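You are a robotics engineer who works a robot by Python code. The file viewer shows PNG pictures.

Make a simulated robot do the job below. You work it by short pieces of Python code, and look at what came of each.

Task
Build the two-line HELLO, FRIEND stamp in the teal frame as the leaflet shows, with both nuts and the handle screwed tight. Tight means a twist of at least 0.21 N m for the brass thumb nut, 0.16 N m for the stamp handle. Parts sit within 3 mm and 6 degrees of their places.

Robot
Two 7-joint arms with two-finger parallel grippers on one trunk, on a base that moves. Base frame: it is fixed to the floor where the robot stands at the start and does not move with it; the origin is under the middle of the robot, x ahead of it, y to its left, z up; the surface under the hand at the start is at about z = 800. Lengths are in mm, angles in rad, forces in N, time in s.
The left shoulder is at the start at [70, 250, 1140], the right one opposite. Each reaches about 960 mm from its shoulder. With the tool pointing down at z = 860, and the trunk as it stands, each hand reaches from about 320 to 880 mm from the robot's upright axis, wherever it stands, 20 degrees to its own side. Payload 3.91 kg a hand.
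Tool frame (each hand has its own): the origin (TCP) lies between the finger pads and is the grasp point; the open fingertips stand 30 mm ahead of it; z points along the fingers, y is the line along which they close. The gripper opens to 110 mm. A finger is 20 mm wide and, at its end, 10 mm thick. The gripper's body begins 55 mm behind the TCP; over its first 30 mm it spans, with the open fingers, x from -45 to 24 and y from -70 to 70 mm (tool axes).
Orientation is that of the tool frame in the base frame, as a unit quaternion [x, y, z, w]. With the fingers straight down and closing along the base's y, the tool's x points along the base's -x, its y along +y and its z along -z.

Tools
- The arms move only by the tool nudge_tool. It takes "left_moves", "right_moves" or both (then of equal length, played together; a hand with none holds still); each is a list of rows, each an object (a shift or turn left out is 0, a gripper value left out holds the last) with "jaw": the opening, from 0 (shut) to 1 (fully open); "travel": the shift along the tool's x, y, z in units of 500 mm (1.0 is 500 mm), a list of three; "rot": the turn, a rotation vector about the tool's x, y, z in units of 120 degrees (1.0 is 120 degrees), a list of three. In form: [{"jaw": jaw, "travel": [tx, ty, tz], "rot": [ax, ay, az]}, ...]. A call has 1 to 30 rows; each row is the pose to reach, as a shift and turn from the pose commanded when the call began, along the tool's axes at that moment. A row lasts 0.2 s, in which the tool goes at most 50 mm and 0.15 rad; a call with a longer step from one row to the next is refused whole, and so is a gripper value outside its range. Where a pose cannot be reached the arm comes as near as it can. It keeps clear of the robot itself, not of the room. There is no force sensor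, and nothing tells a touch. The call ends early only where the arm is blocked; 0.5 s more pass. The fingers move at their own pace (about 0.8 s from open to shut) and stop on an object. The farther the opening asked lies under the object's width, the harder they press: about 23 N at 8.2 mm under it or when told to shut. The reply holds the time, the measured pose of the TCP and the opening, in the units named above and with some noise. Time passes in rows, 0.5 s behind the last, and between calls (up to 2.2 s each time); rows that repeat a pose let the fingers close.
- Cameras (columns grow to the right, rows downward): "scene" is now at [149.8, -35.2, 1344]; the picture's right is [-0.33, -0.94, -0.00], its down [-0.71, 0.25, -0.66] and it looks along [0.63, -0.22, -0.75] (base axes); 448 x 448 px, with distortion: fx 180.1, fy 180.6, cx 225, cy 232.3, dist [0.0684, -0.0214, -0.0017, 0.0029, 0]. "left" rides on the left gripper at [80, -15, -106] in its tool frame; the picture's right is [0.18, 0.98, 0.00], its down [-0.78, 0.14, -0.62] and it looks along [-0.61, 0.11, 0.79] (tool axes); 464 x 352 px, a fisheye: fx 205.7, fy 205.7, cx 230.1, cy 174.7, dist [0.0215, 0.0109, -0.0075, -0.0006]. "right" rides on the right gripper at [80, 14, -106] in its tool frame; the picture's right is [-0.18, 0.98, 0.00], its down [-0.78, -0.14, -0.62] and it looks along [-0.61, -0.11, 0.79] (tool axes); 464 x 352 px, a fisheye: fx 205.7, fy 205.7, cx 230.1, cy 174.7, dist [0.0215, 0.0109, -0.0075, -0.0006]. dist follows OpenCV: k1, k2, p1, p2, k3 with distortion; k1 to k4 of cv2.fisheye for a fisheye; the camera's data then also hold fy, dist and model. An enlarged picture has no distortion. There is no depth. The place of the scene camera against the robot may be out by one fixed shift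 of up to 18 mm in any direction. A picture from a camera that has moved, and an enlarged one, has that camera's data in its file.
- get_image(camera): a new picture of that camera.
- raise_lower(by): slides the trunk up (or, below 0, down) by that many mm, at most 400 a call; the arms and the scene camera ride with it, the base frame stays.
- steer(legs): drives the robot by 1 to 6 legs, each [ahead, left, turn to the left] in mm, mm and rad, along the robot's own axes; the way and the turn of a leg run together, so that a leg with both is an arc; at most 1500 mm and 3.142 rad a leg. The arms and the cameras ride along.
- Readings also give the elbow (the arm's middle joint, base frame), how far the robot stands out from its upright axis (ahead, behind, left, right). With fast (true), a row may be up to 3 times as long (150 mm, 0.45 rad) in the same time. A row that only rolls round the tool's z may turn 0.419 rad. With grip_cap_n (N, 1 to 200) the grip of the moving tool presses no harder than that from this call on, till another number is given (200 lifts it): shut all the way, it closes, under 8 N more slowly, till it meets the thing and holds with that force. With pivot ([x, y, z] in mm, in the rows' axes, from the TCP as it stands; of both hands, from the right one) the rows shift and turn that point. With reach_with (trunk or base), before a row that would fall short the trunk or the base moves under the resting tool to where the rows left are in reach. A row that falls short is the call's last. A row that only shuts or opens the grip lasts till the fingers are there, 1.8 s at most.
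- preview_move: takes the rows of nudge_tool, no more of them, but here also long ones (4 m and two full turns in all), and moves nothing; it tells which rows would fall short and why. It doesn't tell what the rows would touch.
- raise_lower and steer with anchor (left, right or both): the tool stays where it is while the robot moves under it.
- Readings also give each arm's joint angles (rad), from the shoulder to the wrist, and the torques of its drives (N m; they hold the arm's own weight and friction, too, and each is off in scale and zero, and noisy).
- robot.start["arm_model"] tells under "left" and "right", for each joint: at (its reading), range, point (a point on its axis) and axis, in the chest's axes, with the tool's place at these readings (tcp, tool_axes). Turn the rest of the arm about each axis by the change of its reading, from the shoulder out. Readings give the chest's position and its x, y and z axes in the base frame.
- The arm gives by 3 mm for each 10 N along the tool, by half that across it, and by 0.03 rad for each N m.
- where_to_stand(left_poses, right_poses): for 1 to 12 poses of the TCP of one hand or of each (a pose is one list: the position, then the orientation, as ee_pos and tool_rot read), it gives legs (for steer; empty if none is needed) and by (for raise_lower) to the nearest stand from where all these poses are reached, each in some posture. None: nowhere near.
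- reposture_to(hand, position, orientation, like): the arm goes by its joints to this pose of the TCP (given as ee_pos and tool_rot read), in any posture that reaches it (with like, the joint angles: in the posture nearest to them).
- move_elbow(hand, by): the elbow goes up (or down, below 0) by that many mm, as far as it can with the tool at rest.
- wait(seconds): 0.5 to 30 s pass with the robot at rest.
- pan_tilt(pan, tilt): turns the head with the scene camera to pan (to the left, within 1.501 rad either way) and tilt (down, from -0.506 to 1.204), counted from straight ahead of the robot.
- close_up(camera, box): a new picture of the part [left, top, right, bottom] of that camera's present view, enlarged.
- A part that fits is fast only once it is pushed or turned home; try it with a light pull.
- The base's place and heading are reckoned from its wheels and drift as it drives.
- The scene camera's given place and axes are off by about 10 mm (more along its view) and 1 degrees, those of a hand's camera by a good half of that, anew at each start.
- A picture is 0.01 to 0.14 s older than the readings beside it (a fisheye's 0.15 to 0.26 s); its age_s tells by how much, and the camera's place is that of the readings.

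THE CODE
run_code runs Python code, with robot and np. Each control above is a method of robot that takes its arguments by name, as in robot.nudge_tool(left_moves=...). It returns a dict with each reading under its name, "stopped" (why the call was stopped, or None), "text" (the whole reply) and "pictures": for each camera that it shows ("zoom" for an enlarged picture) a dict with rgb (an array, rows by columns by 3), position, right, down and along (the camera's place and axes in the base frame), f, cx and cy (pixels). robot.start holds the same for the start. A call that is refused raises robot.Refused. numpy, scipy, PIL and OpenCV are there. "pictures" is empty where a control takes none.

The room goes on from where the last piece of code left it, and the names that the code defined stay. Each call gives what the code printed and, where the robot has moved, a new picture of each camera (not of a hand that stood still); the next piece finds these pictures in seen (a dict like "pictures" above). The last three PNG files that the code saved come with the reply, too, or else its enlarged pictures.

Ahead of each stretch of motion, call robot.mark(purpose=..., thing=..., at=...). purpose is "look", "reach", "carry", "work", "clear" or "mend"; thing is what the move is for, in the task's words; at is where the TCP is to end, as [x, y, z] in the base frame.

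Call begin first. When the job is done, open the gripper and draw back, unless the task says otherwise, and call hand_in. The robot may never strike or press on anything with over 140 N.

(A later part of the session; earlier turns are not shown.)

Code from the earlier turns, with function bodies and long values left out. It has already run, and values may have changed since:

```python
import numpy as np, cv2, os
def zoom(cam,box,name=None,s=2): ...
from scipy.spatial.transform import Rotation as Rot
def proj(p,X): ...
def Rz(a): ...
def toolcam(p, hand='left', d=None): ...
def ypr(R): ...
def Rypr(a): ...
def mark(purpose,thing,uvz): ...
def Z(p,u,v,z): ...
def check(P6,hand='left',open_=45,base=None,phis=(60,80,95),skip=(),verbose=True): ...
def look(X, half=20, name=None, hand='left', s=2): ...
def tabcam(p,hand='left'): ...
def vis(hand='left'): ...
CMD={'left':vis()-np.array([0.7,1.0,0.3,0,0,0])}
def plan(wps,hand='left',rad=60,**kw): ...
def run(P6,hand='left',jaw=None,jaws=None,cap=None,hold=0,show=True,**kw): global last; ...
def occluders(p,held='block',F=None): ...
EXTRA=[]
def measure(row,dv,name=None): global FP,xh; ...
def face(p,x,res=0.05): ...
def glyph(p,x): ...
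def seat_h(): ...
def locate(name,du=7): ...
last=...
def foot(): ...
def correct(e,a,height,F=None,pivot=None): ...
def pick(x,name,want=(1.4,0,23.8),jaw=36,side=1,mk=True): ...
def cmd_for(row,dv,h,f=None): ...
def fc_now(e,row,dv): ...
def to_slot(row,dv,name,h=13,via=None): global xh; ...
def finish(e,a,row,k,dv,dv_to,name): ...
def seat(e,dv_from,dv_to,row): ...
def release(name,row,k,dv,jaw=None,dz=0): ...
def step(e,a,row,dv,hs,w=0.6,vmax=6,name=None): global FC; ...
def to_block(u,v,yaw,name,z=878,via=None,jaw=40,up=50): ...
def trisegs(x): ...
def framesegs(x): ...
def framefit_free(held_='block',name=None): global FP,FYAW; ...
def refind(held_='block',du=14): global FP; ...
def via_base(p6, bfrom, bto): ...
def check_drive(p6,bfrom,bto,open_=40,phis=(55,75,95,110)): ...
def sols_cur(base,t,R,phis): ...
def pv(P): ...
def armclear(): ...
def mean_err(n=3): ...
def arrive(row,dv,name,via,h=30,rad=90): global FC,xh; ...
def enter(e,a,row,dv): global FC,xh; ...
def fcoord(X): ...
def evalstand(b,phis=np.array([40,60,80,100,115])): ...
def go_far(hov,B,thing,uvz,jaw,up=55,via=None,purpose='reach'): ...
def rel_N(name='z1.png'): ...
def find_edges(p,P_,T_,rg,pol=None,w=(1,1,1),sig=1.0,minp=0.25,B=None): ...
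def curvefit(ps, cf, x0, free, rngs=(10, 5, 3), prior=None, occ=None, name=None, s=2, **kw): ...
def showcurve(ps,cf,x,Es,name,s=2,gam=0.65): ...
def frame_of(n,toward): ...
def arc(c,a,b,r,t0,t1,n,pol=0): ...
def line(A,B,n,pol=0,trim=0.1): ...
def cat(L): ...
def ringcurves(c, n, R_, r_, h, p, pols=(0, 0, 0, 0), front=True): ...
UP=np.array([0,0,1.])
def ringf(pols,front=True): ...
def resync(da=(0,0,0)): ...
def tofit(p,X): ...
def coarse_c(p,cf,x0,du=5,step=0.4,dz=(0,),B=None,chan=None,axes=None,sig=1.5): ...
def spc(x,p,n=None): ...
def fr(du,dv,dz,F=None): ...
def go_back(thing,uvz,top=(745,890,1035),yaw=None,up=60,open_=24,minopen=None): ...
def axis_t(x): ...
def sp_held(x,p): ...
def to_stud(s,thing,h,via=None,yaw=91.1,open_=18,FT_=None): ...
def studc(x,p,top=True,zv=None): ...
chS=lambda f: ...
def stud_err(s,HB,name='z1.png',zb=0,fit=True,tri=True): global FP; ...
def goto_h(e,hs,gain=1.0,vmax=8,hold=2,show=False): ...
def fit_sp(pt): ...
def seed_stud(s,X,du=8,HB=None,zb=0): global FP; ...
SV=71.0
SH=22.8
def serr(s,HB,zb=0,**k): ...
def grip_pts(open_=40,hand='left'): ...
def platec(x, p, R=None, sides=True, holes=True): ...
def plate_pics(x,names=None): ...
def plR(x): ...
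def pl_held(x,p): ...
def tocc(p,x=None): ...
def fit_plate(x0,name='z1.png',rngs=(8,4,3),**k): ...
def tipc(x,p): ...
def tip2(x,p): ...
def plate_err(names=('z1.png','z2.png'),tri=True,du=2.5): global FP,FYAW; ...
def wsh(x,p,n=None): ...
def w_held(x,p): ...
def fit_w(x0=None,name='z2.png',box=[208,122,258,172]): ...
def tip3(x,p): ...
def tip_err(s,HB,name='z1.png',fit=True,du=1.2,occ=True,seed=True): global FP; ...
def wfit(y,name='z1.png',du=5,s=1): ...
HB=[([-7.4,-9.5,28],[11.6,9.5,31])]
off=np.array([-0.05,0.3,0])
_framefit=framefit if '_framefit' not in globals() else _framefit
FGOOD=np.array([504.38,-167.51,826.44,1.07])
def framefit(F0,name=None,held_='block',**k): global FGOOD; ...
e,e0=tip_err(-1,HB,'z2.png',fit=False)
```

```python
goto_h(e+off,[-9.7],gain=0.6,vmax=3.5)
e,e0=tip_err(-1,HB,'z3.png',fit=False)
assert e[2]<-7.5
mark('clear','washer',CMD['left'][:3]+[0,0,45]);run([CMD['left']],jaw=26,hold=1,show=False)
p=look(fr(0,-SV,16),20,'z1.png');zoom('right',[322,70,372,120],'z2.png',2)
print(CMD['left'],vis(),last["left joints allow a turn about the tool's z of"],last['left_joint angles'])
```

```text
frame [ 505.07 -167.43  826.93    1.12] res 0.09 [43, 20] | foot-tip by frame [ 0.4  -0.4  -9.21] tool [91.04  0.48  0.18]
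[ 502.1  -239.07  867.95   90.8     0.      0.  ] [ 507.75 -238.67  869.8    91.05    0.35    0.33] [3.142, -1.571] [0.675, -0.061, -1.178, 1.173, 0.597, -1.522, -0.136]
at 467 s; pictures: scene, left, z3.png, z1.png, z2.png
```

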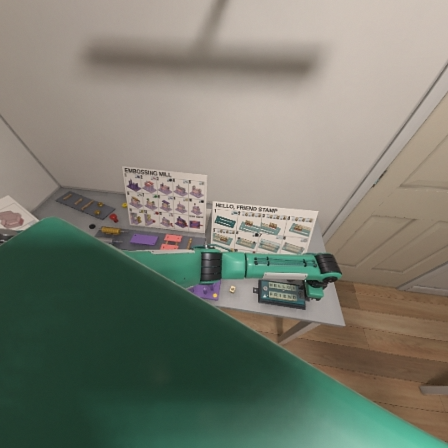

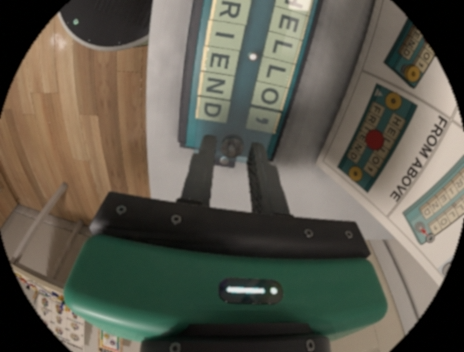

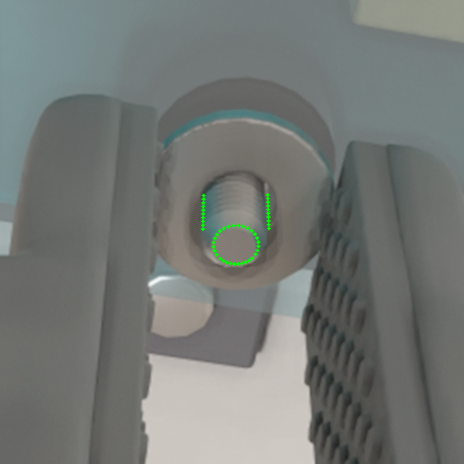

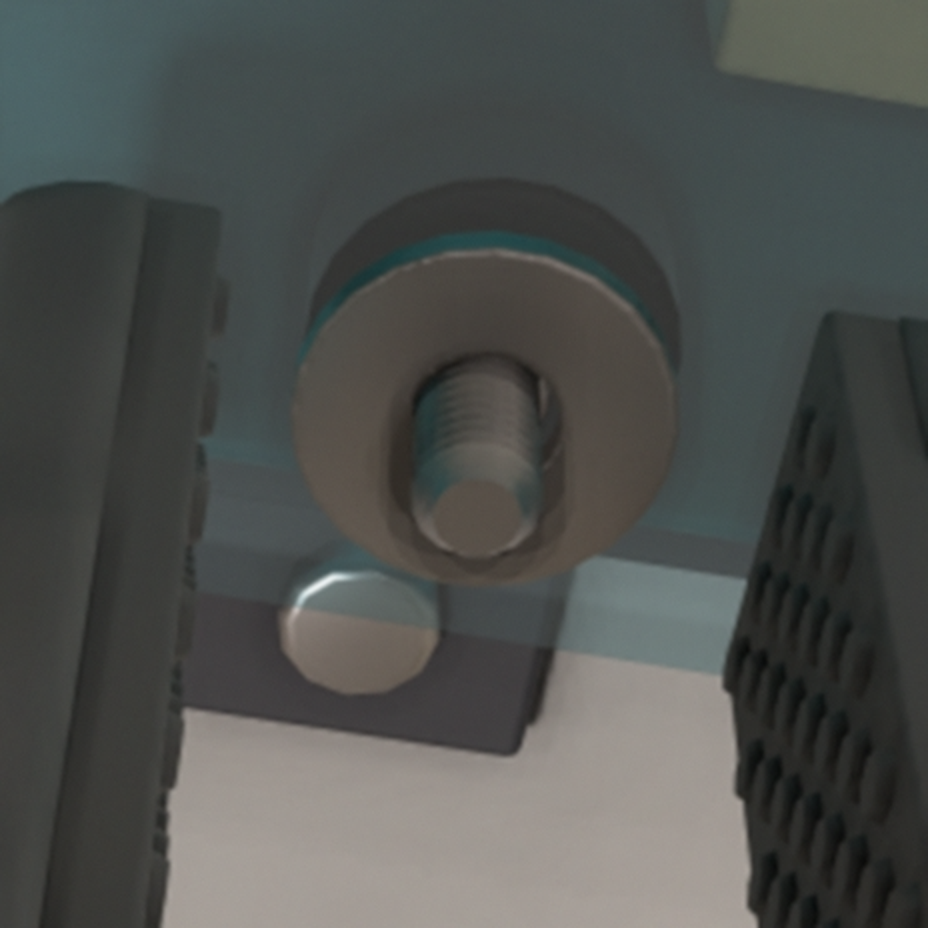

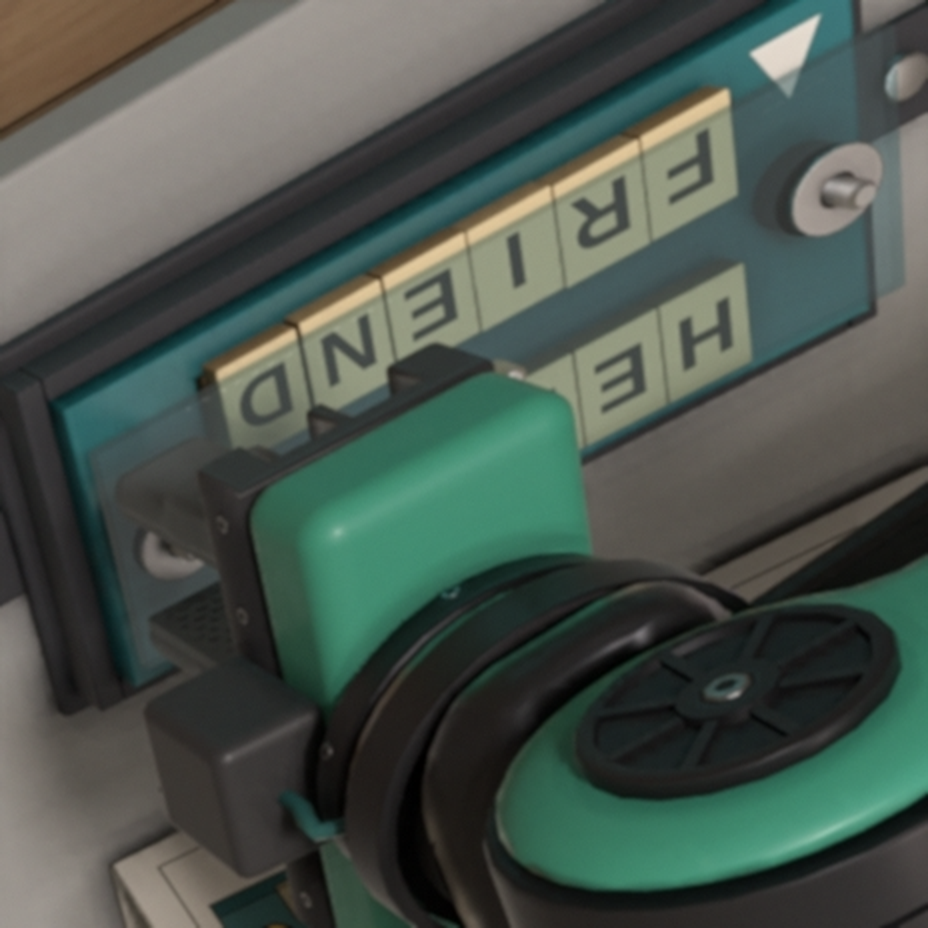

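```python
EXTRA[:]=[([0,s*SV,7],[9.5,9.5,7.5]) for s in (1,-1)]
c=CMD['left'].copy();c[2]+=8
for y1 in (150,180,210,240,260,-40,-60,-70,-80):
    n=int(np.ceil(abs(y1-c[3])/20));P=[np.r_[c[:3],c[3]+(y1-c[3])*k/n,0,0] for k in range(n+1)]
    print(y1,pv(np.array(P))[:230])
for s in (1,-1):
    P=[np.r_[fr(0,s*71,44),y,0,0] for y in range(-75,270,15)];check(P,open_=40,phis=(60,80,95))
for i in range(4):
    r=robot.get_image(camera='left');print(r.get('clock'),r.get('left_joint torques'))
```

```text
150 every row is in reach
180 every row is in reach
210 every row is in reach
240 every row is in reach
260 every row is in reach
-40 every row is in reach
-60 every row is in reach
-70 every row is in reach
-80 every row is in reach
  arm clear {60: (169, 'hello'), 80: (169, 'hello'), 95: (165, 'purple')} hand clear (79, 'hello') 
  qmin [ 1.22  0.26 -2.05  1.58  1.16 -1.04 -3.1 ] qmax [ 1.22  0.26 -2.05  1.58  1.16 -1.04  2.92]
  arm clear {60: (170, 'hello'), 80: (170, 'hello'), 95: (170, 'hello')} hand clear (80, 'hello') 
  qmin [ 1.21 -0.09 -2.04  1.14  1.39 -1.04 -2.72] qmax [ 1.21 -0.09 -2.04  1.14  1.39 -1.04  3.04]
None None
None None
None None
None None
at 467 s; pictures: scene
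```

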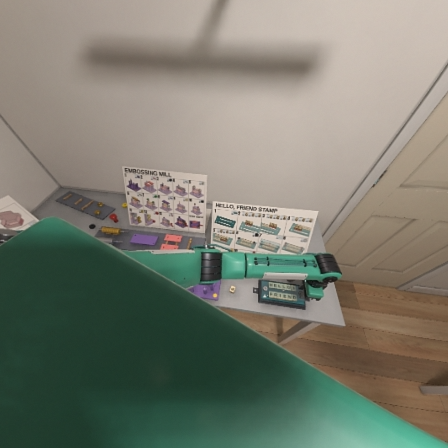

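```python
B8=(305,200,-21)
go_far([858,870,1010,90,0,0],B8,'brass thumb nut',(864,874,838),42,via=[[520,20,1005,90],[555,300,1025,90]])
resync()
p=look([865,874,816],40,'z1.png')
```

```text
arm clear {60: (181, 'hello'), 80: (181, 'hello'), 95: (181, 'hello')} hand clear (74, 'purple') 
  qmin [-1.15 -0.08 -2.03  1.19  1.14 -1.23 -1.72] qmax [ 1.38  1.45  0.79  2.2   1.51 -1.06  0.33]
  drive clear (90, 'wall')
t=474 at [ 608.    721.19 1008.32   90.96    0.15    0.34] open 41.8 | vis-cmd [-0.28 -2.   -1.68  0.28  0.15  0.34] read-cmd [-1.24 -2.92  0.2 ] 
    q [ 0.22  1.74 -1.12  1.28  2.12 -0.81 -1.83] tau [ 6.66 24.81  7.08 -3.88 -0.15  0.09  0.55] chest 1400.4
base [ 301.21  201.26  -20.38 1399.8 ] hand [ 850.4   876.79 1010.56   90.74    0.11   -0.04] None
((np.float64(122.34088141172697), 'wall'), (np.float64(98.04434135874669), 'wall')) 40.0
CMD [ 850.12  874.79 1008.89   90.74    0.11   -0.04] vis [ 850.12  874.79 1008.89   91.03    0.26    0.31]
at 476 s; pictures: scene, right, left, z1.png
```

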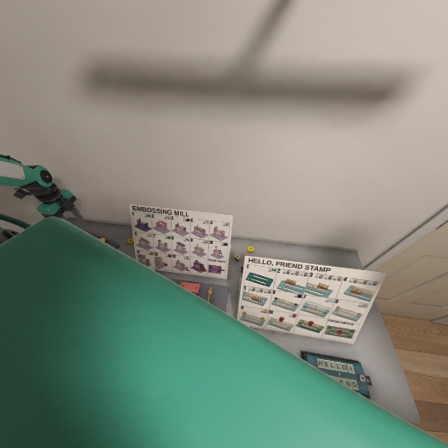

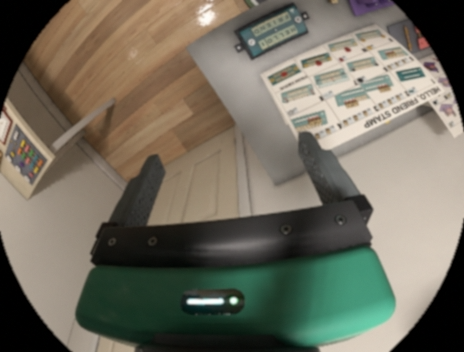

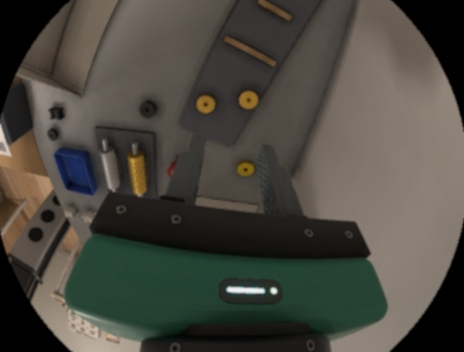

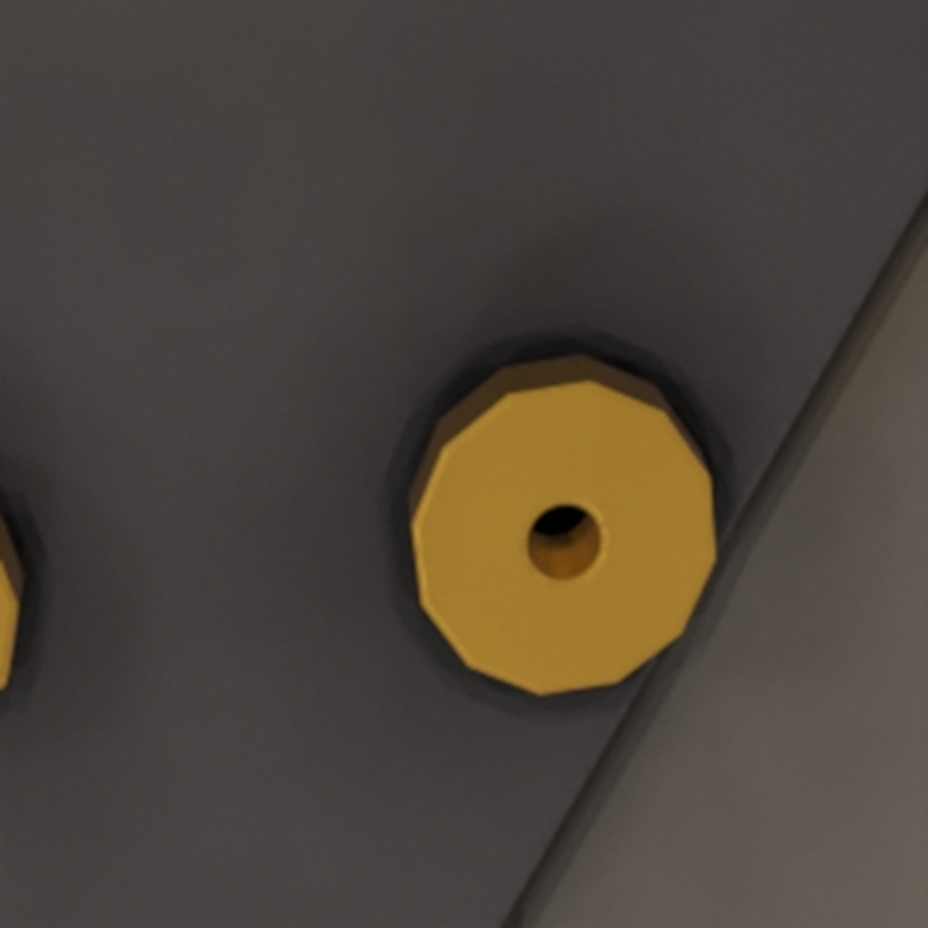

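```python
def nutc(x,p,n=None,ref=(1,0,0),polb=-1,hole=True):
    c=x[:3];A,r_,h,ang=x[3:7];a,b,n=frame_of(UP if n is None else n,ref);cam=p['position']-c;L=[];t=A*np.tan(np.pi/12)
    k0=int(np.round((np.degrees(np.arctan2(cam@b,cam@a))-ang)/30))
    for k in range(-6,6):
        th=np.radians(ang+30*(k0+k));d=a*np.cos(th)+b*np.sin(th);tg=np.cross(n,d)
        L.append(line(c+A*d-t*tg,c+A*d+t*tg,6,-1,.18))
        if abs(k)<=2: L.append(line(c+A*d-t*tg-n*h,c+A*d+t*tg-n*h,6,polb,.18))
    if hole:
        a2,b2,_=frame_of(n,cam);L.append(arc(c,a2,b2,r_,-70,70,14,1))
    return cat(L)
WN=(1,0.5,-1)
c=Z(p,565,540,816);v=Z(p,588,380,816)-c;ang=np.degrees(np.arctan2(v[1],v[0]))+15;print(c,np.linalg.norm(v),ang)
x,r,n=curvefit(p,nutc,np.r_[c,np.linalg.norm(v)*.966,3.3,10,ang],(0,1,3,4,5,6),rngs=(5,3,2),w=WN,name='z1.png');print(x,r,n)
NUT=x.copy()
```

```text
[876.44 872.03 816.  ] 14.127503450386564 111.15423710595644
[876.36 871.85 816.    13.82   3.36   9.13 110.2 ] 0.059395073518619404 [116]
at 476 s; pictures: z1.png
```

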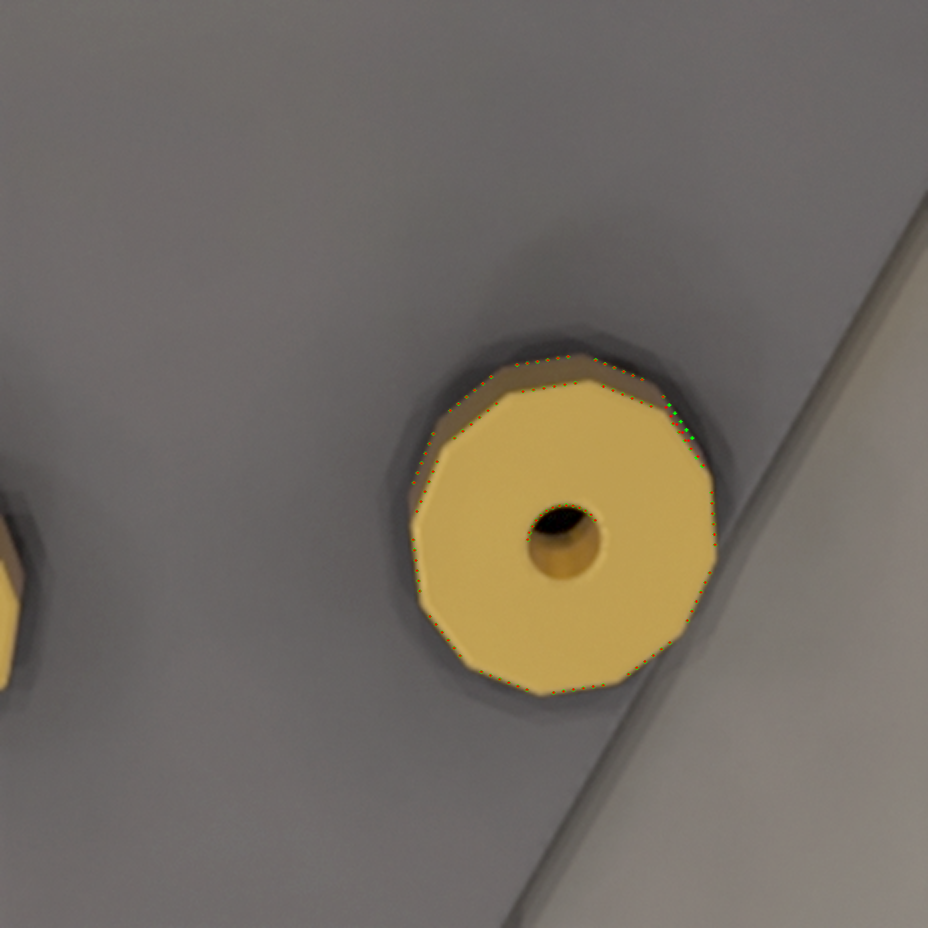

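```python
g=np.array([x[0],x[1],838,80.0,0,0]);mark('reach','brass thumb nut',g[:3])
P=plan([g+[0,0,60,0,0,0],g+[0,0,42,0,0,0]],rad=20);P=np.vstack([P,[g+[0,0,k,0,0,0] for k in (31,24,22)]]);check(P,open_=42,phis=(30,40,60))
run(P,hold=2,jaw=40)
p=look(NUT[:3],24)
y=coarse_c(p,nutc,NUT,du=6,chan=lambda f:np.log(np.maximum(f[...,0]-f[...,2],0)+20))
y,r,n=curvefit(p,nutc,y,(0,1,3,4,5,6),rngs=(5,3,2),w=WN,name='z1.png');print(y,r,n,tofit(p,y))
y2,r,n=curvefit(p,nutc,np.r_[y[:3],14,y[4:]],(0,1,2,4,5,6),rngs=(5,3,2),w=WN);print(y2,r,n,tofit(p,y2),ypr(p['Rtool']))
```

```text
arm clear {30: (96, 'wall'), 40: (96, 'wall'), 60: (96, 'wall')} hand clear (68, 'wall') 
  qmin [ 0.61  1.35 -2.06  0.85  2.13 -0.8  -2.16] qmax [ 3.21  1.51  2.65  1.24  2.19 -0.76 -1.87]
t=478 at [873.81 871.56 860.24  80.35   0.22   0.25] open 39.9 | vis-cmd [-2.55 -0.28  0.24  0.35  0.22  0.25] read-cmd [-1.67  0.61  0.6 ] 
    q [ 0.24  1.34 -1.06  0.87  1.97 -0.82 -2.09] tau [ 7.46 23.29  6.18 -2.73 -0.22  0.02  0.45] chest 1399.8
[876.2  870.63 816.    14.01   3.48   9.37 110.19] 0.061450319871087386 [116] [-0.35  2.71 44.23]
[876.2  870.7  816.13  14.     3.47   9.36 110.19] 0.058439630914242466 [116] [-0.28  2.69 44.09] [80.35  0.22  0.25]
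at 478 s; pictures: scene, left, z1.png
```

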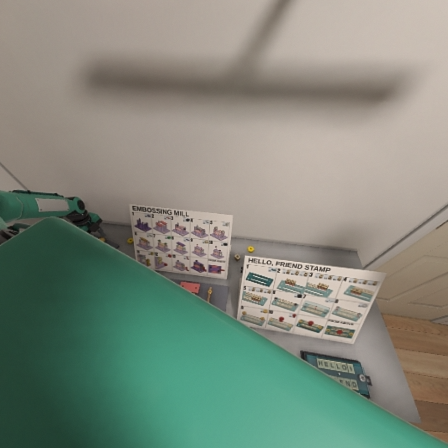

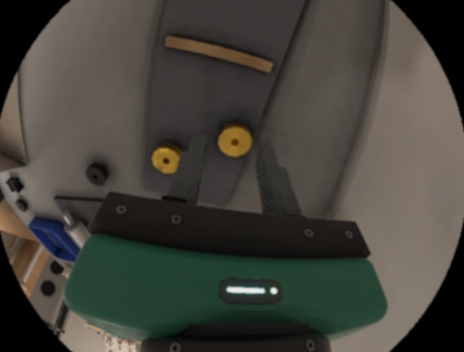

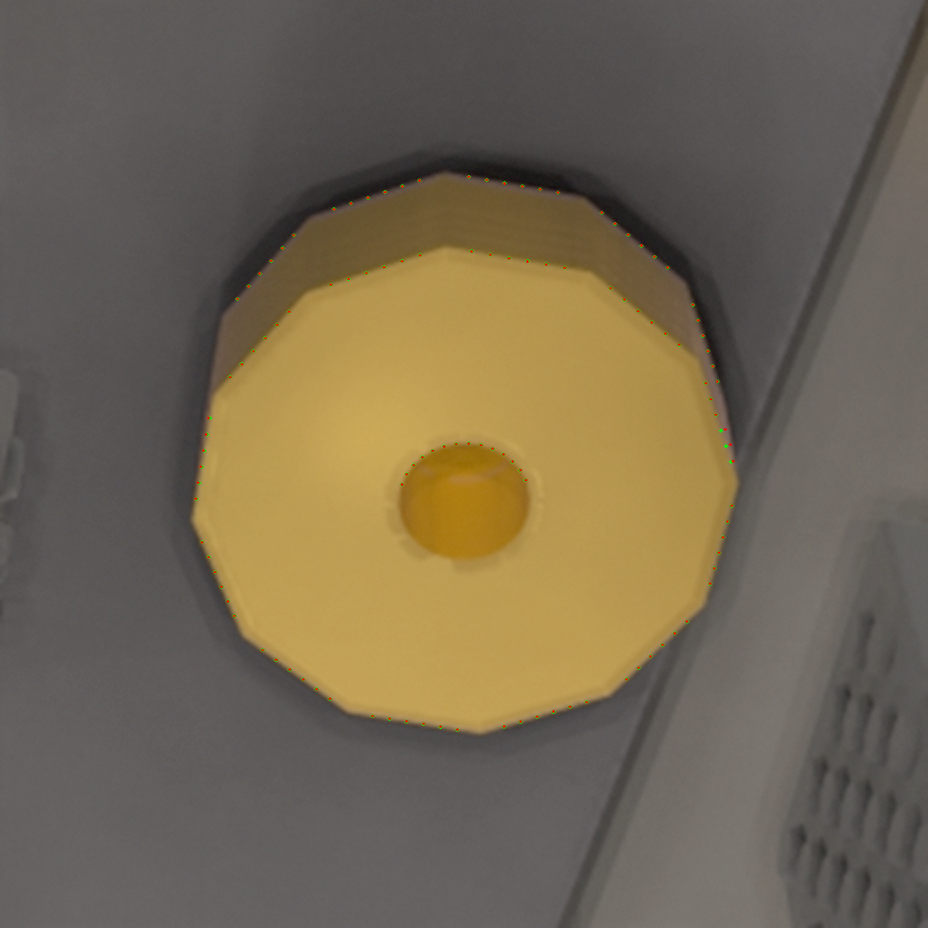

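```python
chN=lambda f:np.log(np.maximum(f[...,0]-f[...,2],0)+20)
def nfit(y,name='z1.png',du=4,s=1):
    p=look(y[:3],24);y=coarse_c(p,nutc,y,du=du,chan=chN)
    y,r,n=curvefit(p,nutc,y,(0,1,2,6),rngs=(5,3,2),w=WN,name=name,s=s,occ=lambda p,x:occluders(p,None));t=tofit(p,y);a_=ypr(p['Rtool']);dy=(y[6]-a_[0]+15)%30-15
    print('   nut',y[[0,1,2,6]],'res %.2f'%r,n,'in tool',t,'dyaw %.2f'%dy,'tool',a_);assert r<0.4;return p,y,t,dy
def grab_nut(p,y):
    t=tofit(p,y);c=CMD['left'].copy();c[:3]+=p['Rtool']@np.array([t[0]*.7,t[1]*.75,t[2]-22.4]);a_=ypr(p['Rtool']);c[4]-=a_[1]*.7;c[5]-=a_[2]*.7
    run(plan([c+[0,0,7,0,0,0],c],vmax=8,rad=4),hold=2,jaw=36,show=False)
    p,y,t,dy=nfit(y)
    assert abs(t[0])<3 and abs(t[1])<2.8 and 20<t[2]<25.5
    c=CMD['left'].copy();c[:3]+=p['Rtool']@np.array([t[0]*.75,t[1]*.7,np.clip(t[2]-22,-1,2)*.8]);c[3]+=dy*.8
    run([c,c],jaws=[None,0],hold=1);print(last['left_opening'])
grab_nut(p,y2)
def nut_held(x,p): return nutc(x,p,Rot.from_euler('yx',x[7:9],degrees=True).as_matrix()@np.array([0,0,-1.]),polb=0)
def fit_nut(x0=None,name='z2.png',s=1,free=(0,1,2,6,7,8)):
    pt=toolcam(zoom('left',[202,118,266,182]))
    if x0 is None: x0=coarse_c(pt,nut_held,[0,0,22,14,3.47,9.36,0,0,0],du=3,step=.25,chan=chN,B=tocc(pt))
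    x,r,n=curvefit(pt,nut_held,x0,free,rngs=(5,3,2),w=WN,name=name,s=s,occ=tocc,prior=lambda x:np.array([x[8]/0.3]));print('   held nut',x[[0,1,2,6,7,8]],'res %.2f'%r,n);return x
xn=fit_nut(s=2)
```

```text
nut [877.41 869.54 815.97 110.16] res 0.10 [116] in tool [ 0.82 -0.24 22.12] dyaw -0.20 tool [80.36  0.21 -0.01]
t=481 at [878.04 871.71 838.74  80.36   0.16  -0.04] open 26.2 | vis-cmd [-0.11 -0.17  0.54  0.52  0.32  0.14] read-cmd [-1.72  0.26  0.  ] 
    q [ 0.25  1.28 -1.04  0.79  1.96 -0.83 -2.13] tau [ 8.48 23.21  5.36 -2.87 -0.04  0.09  0.44] chest 1399.8
26.2
   held nut [-0.61  0.39 22.06 -0.84  0.2  -0.19] res 0.09 [81]
at 481 s; pictures: scene, left, z1.png, z2.png
```

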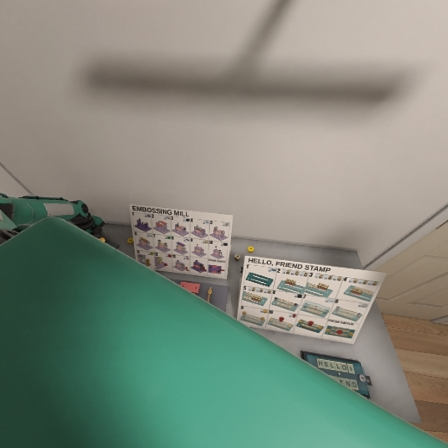

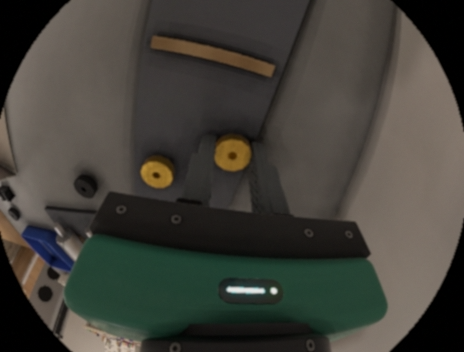

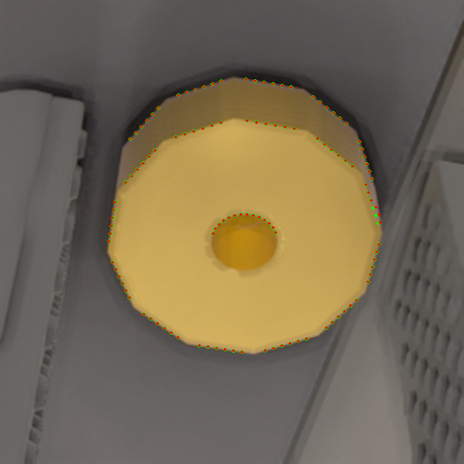

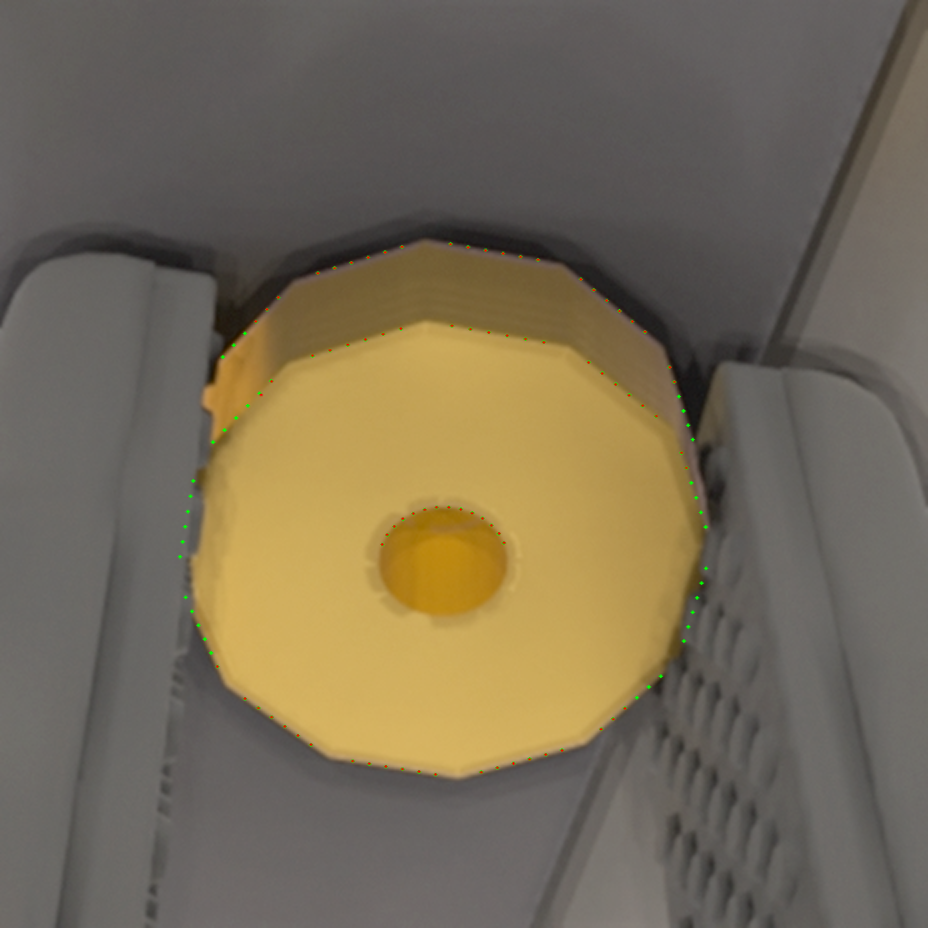

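```python
FT=xn[:3]+[0,0,9.7];HB=[([-15.2,-14.5,21.5],[14.2,14.5,32])]
go_back('brass thumb nut',fr(0,71,50),top=(848,862,1012),yaw=84,minopen=24,open_=28);resync()
to_stud(1,'brass thumb nut',SH+32,via=[[545,300,1022,87],[505,40,1005,90.8]],yaw=90.8,open_=28)
print(last['left_opening']);xn2=fit_nut(xn)
FP=FGOOD.copy();refind();FGOOD=FP.copy();p_=framefit_free(HB,'z3.png')
e,e0=tip_err(1,HB)
```

```text
arm clear {40: (95, 'wall'), 60: (95, 'wall'), 80: (95, 'wall')} hand clear (67, 'wall') 
  qmin [-0.49  1.28 -0.78  0.83  1.77 -1.   -2.08] qmax [ 5.07  1.44  1.14  1.32  1.82 -0.89 -1.81]
  drive clear (98, 'wall')
t=483 at [ 845.37  861.33 1013.6    84.21   -0.02    0.31] open 26.2 | vis-cmd [-2.63 -0.67  1.6   0.21 -0.02  0.31] read-cmd [-2.12  0.77  3.1 ] 
    q [ 0.22  1.76 -1.13  1.34  2.1  -0.79 -1.9 ] tau [ 6.   23.61  7.43 -4.32 -0.1   0.16  0.41] chest 1401.5
((np.float64(125.2676535540478), 'wall'), (np.float64(99.4671112829227), 'wall')) 40.0
base [  53.34   49.15  -19.98 1402.7 ] hand [ 599.74  713.48 1011.58   84.08    0.04   -0.08] None
CMD [ 597.11  712.8  1013.17   84.08    0.04   -0.08] vis [ 597.11  712.8  1013.17   84.29    0.02    0.23]
  arm clear {60: (190, 'hello'), 80: (190, 'hello'), 95: (184, 'hello')} hand clear (71, 'purple') 
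  qmin [-1.13  0.27 -2.02  1.38  1.12 -1.23 -1.74] qmax [ 1.37  1.44  0.77  2.19  1.48 -1.09  0.33]
t=492 at [506.9  -96.5  913.06  90.79  -0.11  -0.01] open 25.7 | vis-cmd [ 3.21 -0.06 -0.43 -0.01 -0.11 -0.01] read-cmd [1.74 2.02 1.32] 
    q [ 0.57  0.28 -1.11  1.66  0.63 -1.69 -0.12] tau [18.46 -4.26  6.94  6.46 -0.04 -0.1   0.46] chest 1401.9
25.7
   held nut [-0.86  0.41 22.18 -1.23  1.71  0.01] res 0.32 [80]
   coarse frame [ 506.57 -166.43  827.5     1.08]
   frame [ 506.29 -166.53  827.55    0.97] res 0.06 [144, 5]
   coarse frame [ 506.29 -166.53  827.5     0.97]
   frame [ 506.29 -166.53  827.55    0.96] res 0.05 [144, 5] | foot-tip by frame [ 2.19 -1.54 30.95] by tip [ 2.28 -1.22 30.95] res 0.65 [37] tool [90.79 -0.11 -0.01]
at 491 s; pictures: scene, right, left, z2.png, z3.png, z1.png
```

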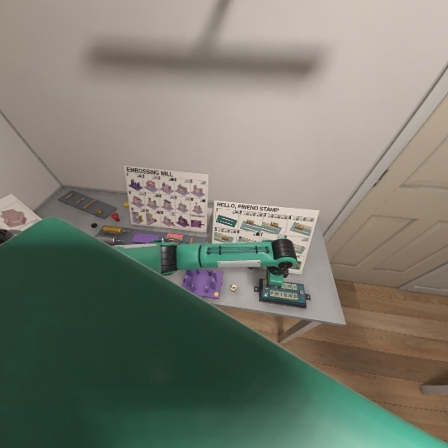

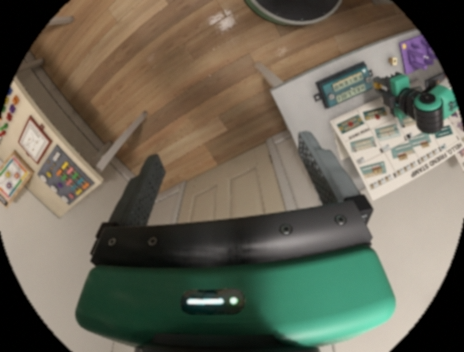

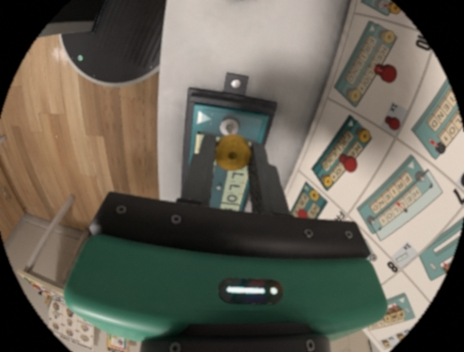

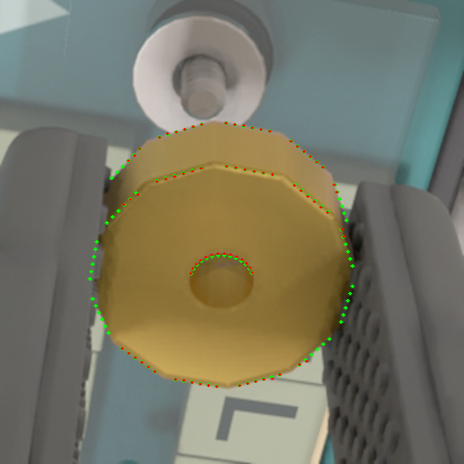

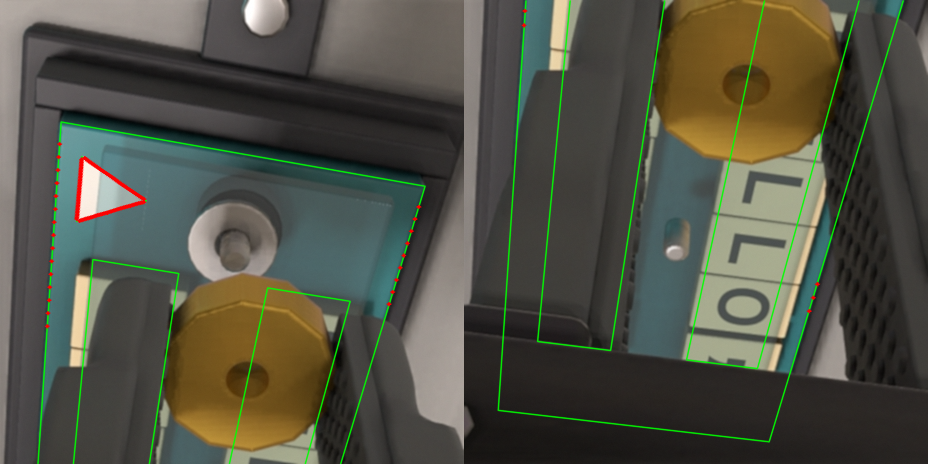

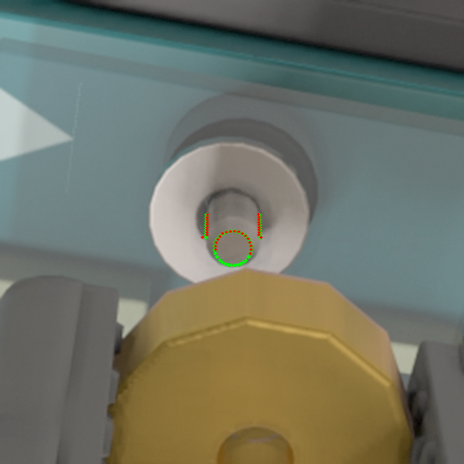

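```python
off=np.array([0.05,0.25,0])
goto_h(e0+off+[0,0.8,0],[12,2.2],gain=0.9,vmax=10)
e,e0=tip_err(1,HB,'z2.png',fit=False);print(e+off)
```

```text
coarse frame [ 504.79 -167.03  827.5     0.97]
   frame [ 504.59 -166.89  827.62    0.86] res 0.09 [118, 7] | foot-tip by frame [ 0.19 -1.15  1.82] tool [90.72 -0.12  0.13]
[ 0.24 -0.9   1.82]
at 493 s; pictures: scene, left, z2.png
```

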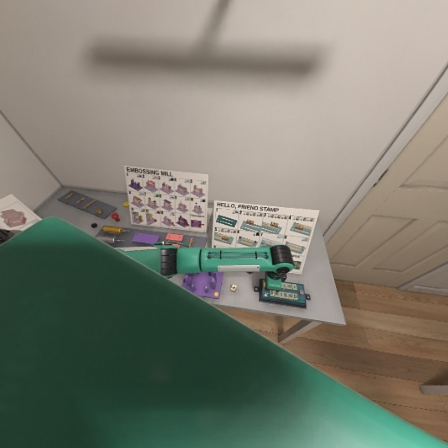

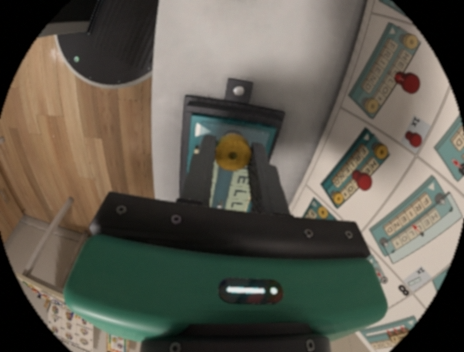

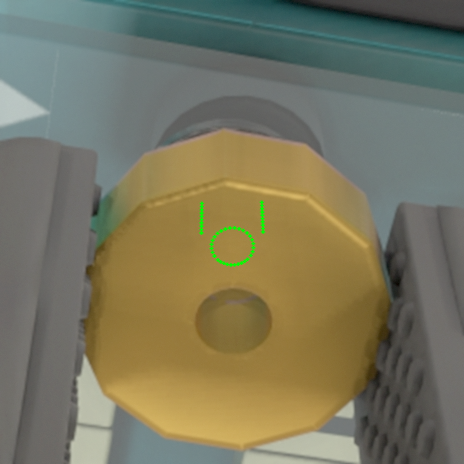

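```python
goto_h(e+off,[0.6,-3.5],gain=0.6,vmax=2.2,show=True)
e,e0=tip_err(1,HB,'z2.png',fit=False);print(e+off);xn2=fit_nut(xn,'z1.png')
```

```text
t=494 at [503.91 -95.32 881.35  90.76   0.04   0.03] open 25.2 | vis-cmd [ 2.4   0.18  1.94 -0.04  0.04  0.03] read-cmd [1.11 1.96 2.49] 
    q [ 0.55  0.27 -1.13  1.6   0.61 -1.61 -0.14] tau [16.46 -1.98  5.48  5.58 -0.22 -0.01  0.43] chest 1402.1
   coarse frame [ 505.09 -166.39  827.5     0.97]
   frame [ 505.07 -166.55  827.64    0.88] res 0.08 [109, 8] | foot-tip by frame [ 0.32 -0.39 -0.84] tool [90.76  0.04  0.03]
[ 0.37 -0.14 -0.84]
   held nut [-0.33  0.37 21.82 -3.49  0.21 -0.  ] res 0.99 [76]
at 494 s; pictures: scene, z2.png, z1.png
```

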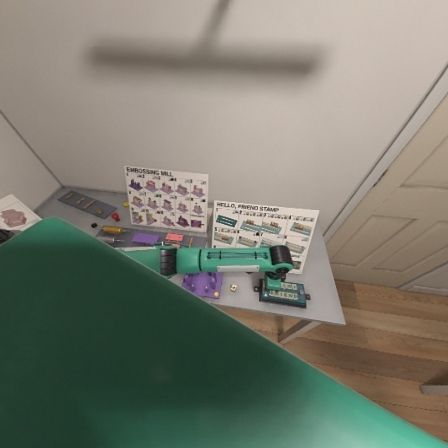

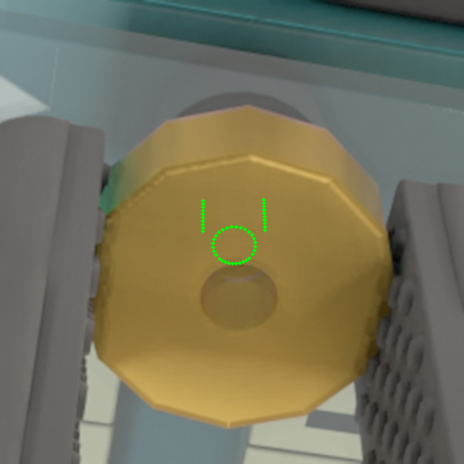

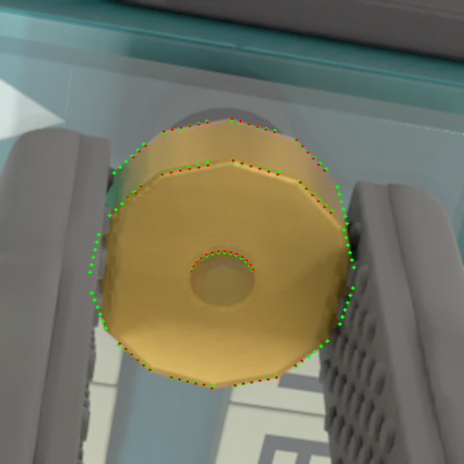

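```python
def turn(y1,dz=0,piv=None,stepdeg=8,hold=1,jaws=None,show=True,cap=None,ease=True):
    c=CMD['left'].copy();piv=np.zeros(3) if piv is None else np.array(piv,float);X=c[:3]+Rypr(c[3:])@piv;L=abs(y1-c[3]);n=2
    while True:
        k=np.arange(n);v=np.minimum(1,np.minimum(k+1,(n-k)*0.9)*(0.5 if ease else 1))
        if v.sum()*stepdeg>=L:break
        n+=1
    P=[]
    for s in np.cumsum(v)/v.sum():
        a_=[c[3]+(y1-c[3])*s,c[4],c[5]];P.append(np.r_[X+[0,0,dz*s]-Rypr(a_)@piv,a_])
    run(np.array(P),hold=hold,show=show,jaws=jaws,cap=cap)
zoom('right',[335,55,385,105],'z3.png',1)
mark('work','brass thumb nut',CMD['left'][:3]+[0,0,-1])
turn(-62,dz=-0.2,piv=[FT[0],FT[1],0],hold=2)
pa=toolcam(zoom('left',[160,70,310,200],'z1.png',2))
xn2=fit_nut(np.r_[xn[:6],-7,0,0],'z2.png')
```

```text
t=499 at [504.36 -97.19 880.77 -61.62   0.51  -0.22] open 25.2 | vis-cmd [ 1.82 -0.73  1.56  0.38  0.51 -0.22] read-cmd [ 1.67 -0.66  1.29] 
    q [ 0.96  0.33 -1.67  1.59  0.97 -1.31 -2.5 ] tau [20.82 -1.28  7.69  2.76 -0.24 -0.02  0.29] chest 1402.0
   held nut [-1.07  0.58 23.32 -8.09 -2.04  0.06] res 0.37 [79]
at 499 s; pictures: scene, left, z3.png, z1.png, z2.png
```

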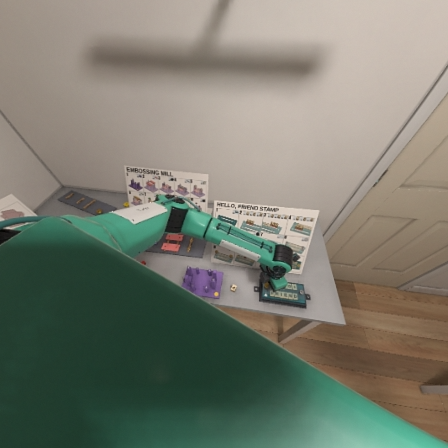

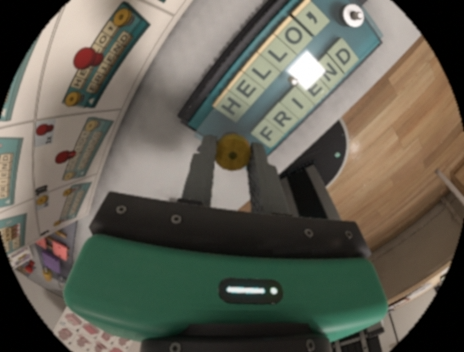

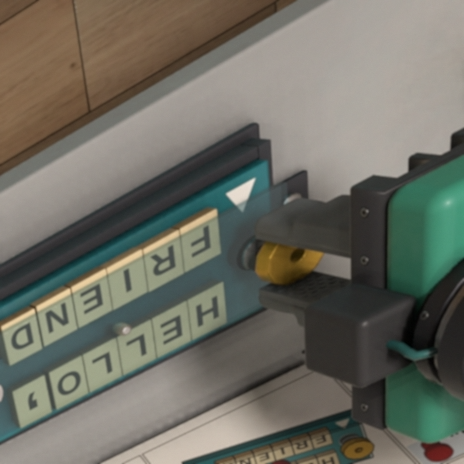

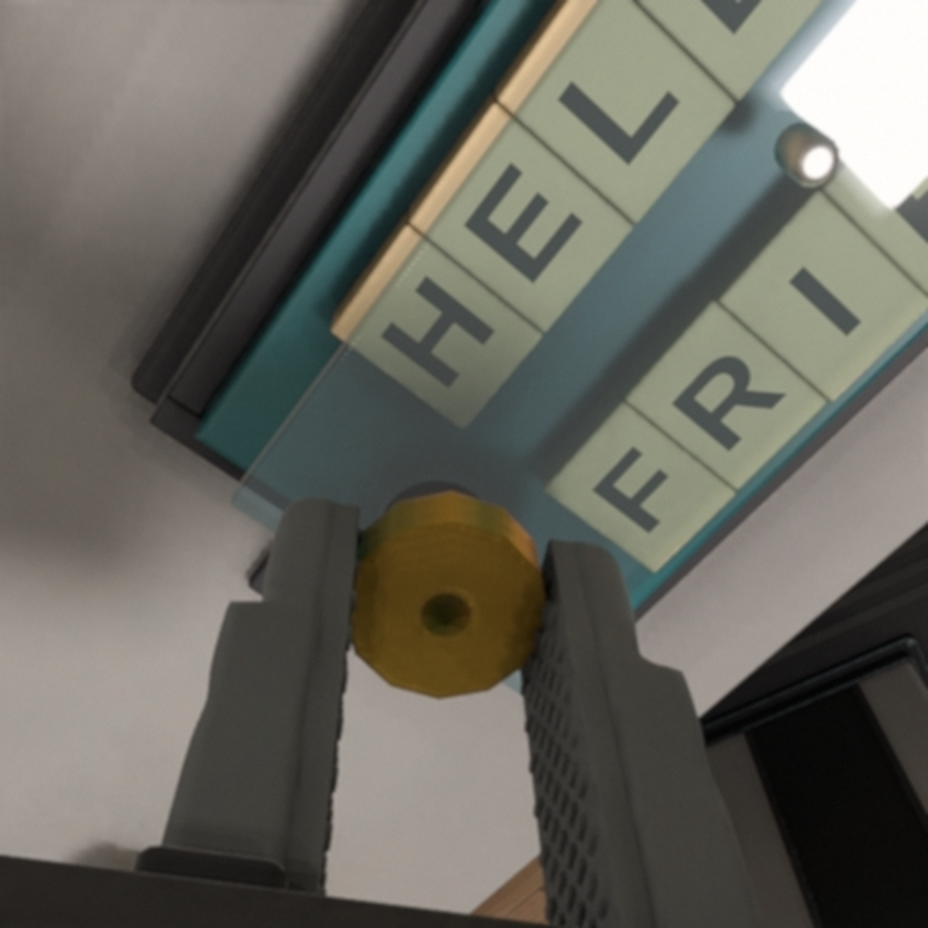

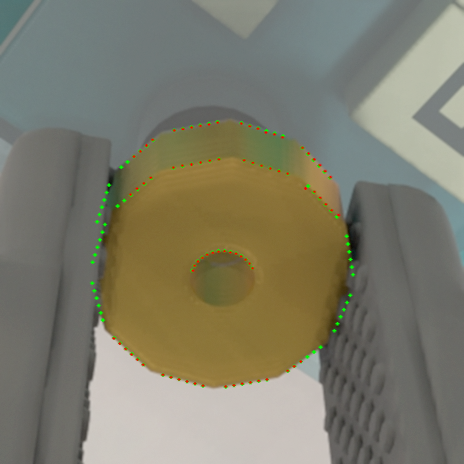

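```python
def frame_any(F0,HB,name=None,dvs=(-55,5,62)):
    full=tabcam(robot.get_image(camera='left')['pictures']['left']);boxes=[]
    for d in dvs:
        uv=proj(full,np.array([fr(s*44,d+k,0,F0) for s in (-1,1) for k in (-30,30)]));lo=np.maximum(uv.min(0),0);hi=np.minimum(uv.max(0),[464,215])
        if (hi-lo).min()>25: boxes.append([int(lo[0]),int(lo[1]),int(hi[0]),int(hi[1])])
    F,r,p_,n_=framefit(F0,name,HB,boxes=boxes,skip=());return F,r,p_,n_
def hnow(s,HB,name=None):
    F,r,p_,n_=frame_any(FP,HB,name);e=fcoord2(p_['ttool']+p_['Rtool']@FT,F)-[0,s*SV,SH];print('   frame',F,'res %.2f'%r,n_,'foot-tip',e);return e
def fcoord2(X,F): return Rz(-np.radians(F[3]))@(np.array(X)-F[:3])
e1=hnow(1,HB,'z3.png')
ra=zoom('right',[352,66,380,94],'z1.png',1)
c=CMD['left'].copy();c[2]+=4.4
run([c-[0,0,2,0,0,0],c],hold=2)
e2=hnow(1,HB);rb=zoom('right',[352,66,380,94],'z2.png',1);print(e2-e1)
```

```text
frame [ 504.91 -167.92  826.14    0.83] res 0.21 [65, 43, 24] foot-tip [-0.39  0.28  0.09]
t=500 at [503.56 -96.91 883.25 -61.72   0.59  -0.08] open 25.2 | vis-cmd [ 1.02 -0.45 -0.37  0.28  0.59 -0.08] read-cmd [ 2.14  1.21 -0.11] 
    q [ 0.96  0.34 -1.67  1.6   0.97 -1.32 -2.5 ] tau [23.45 -3.25  8.81  3.57 -0.09  0.15  0.34] chest 1402.2
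   frame [ 503.72 -169.02  827.39    0.8 ] res 0.18 [63, 43, 25] foot-tip [0.03 1.74 1.31]
[0.42 1.46 1.22]
at 500 s; pictures: scene, z3.png, z1.png, z2.png
```

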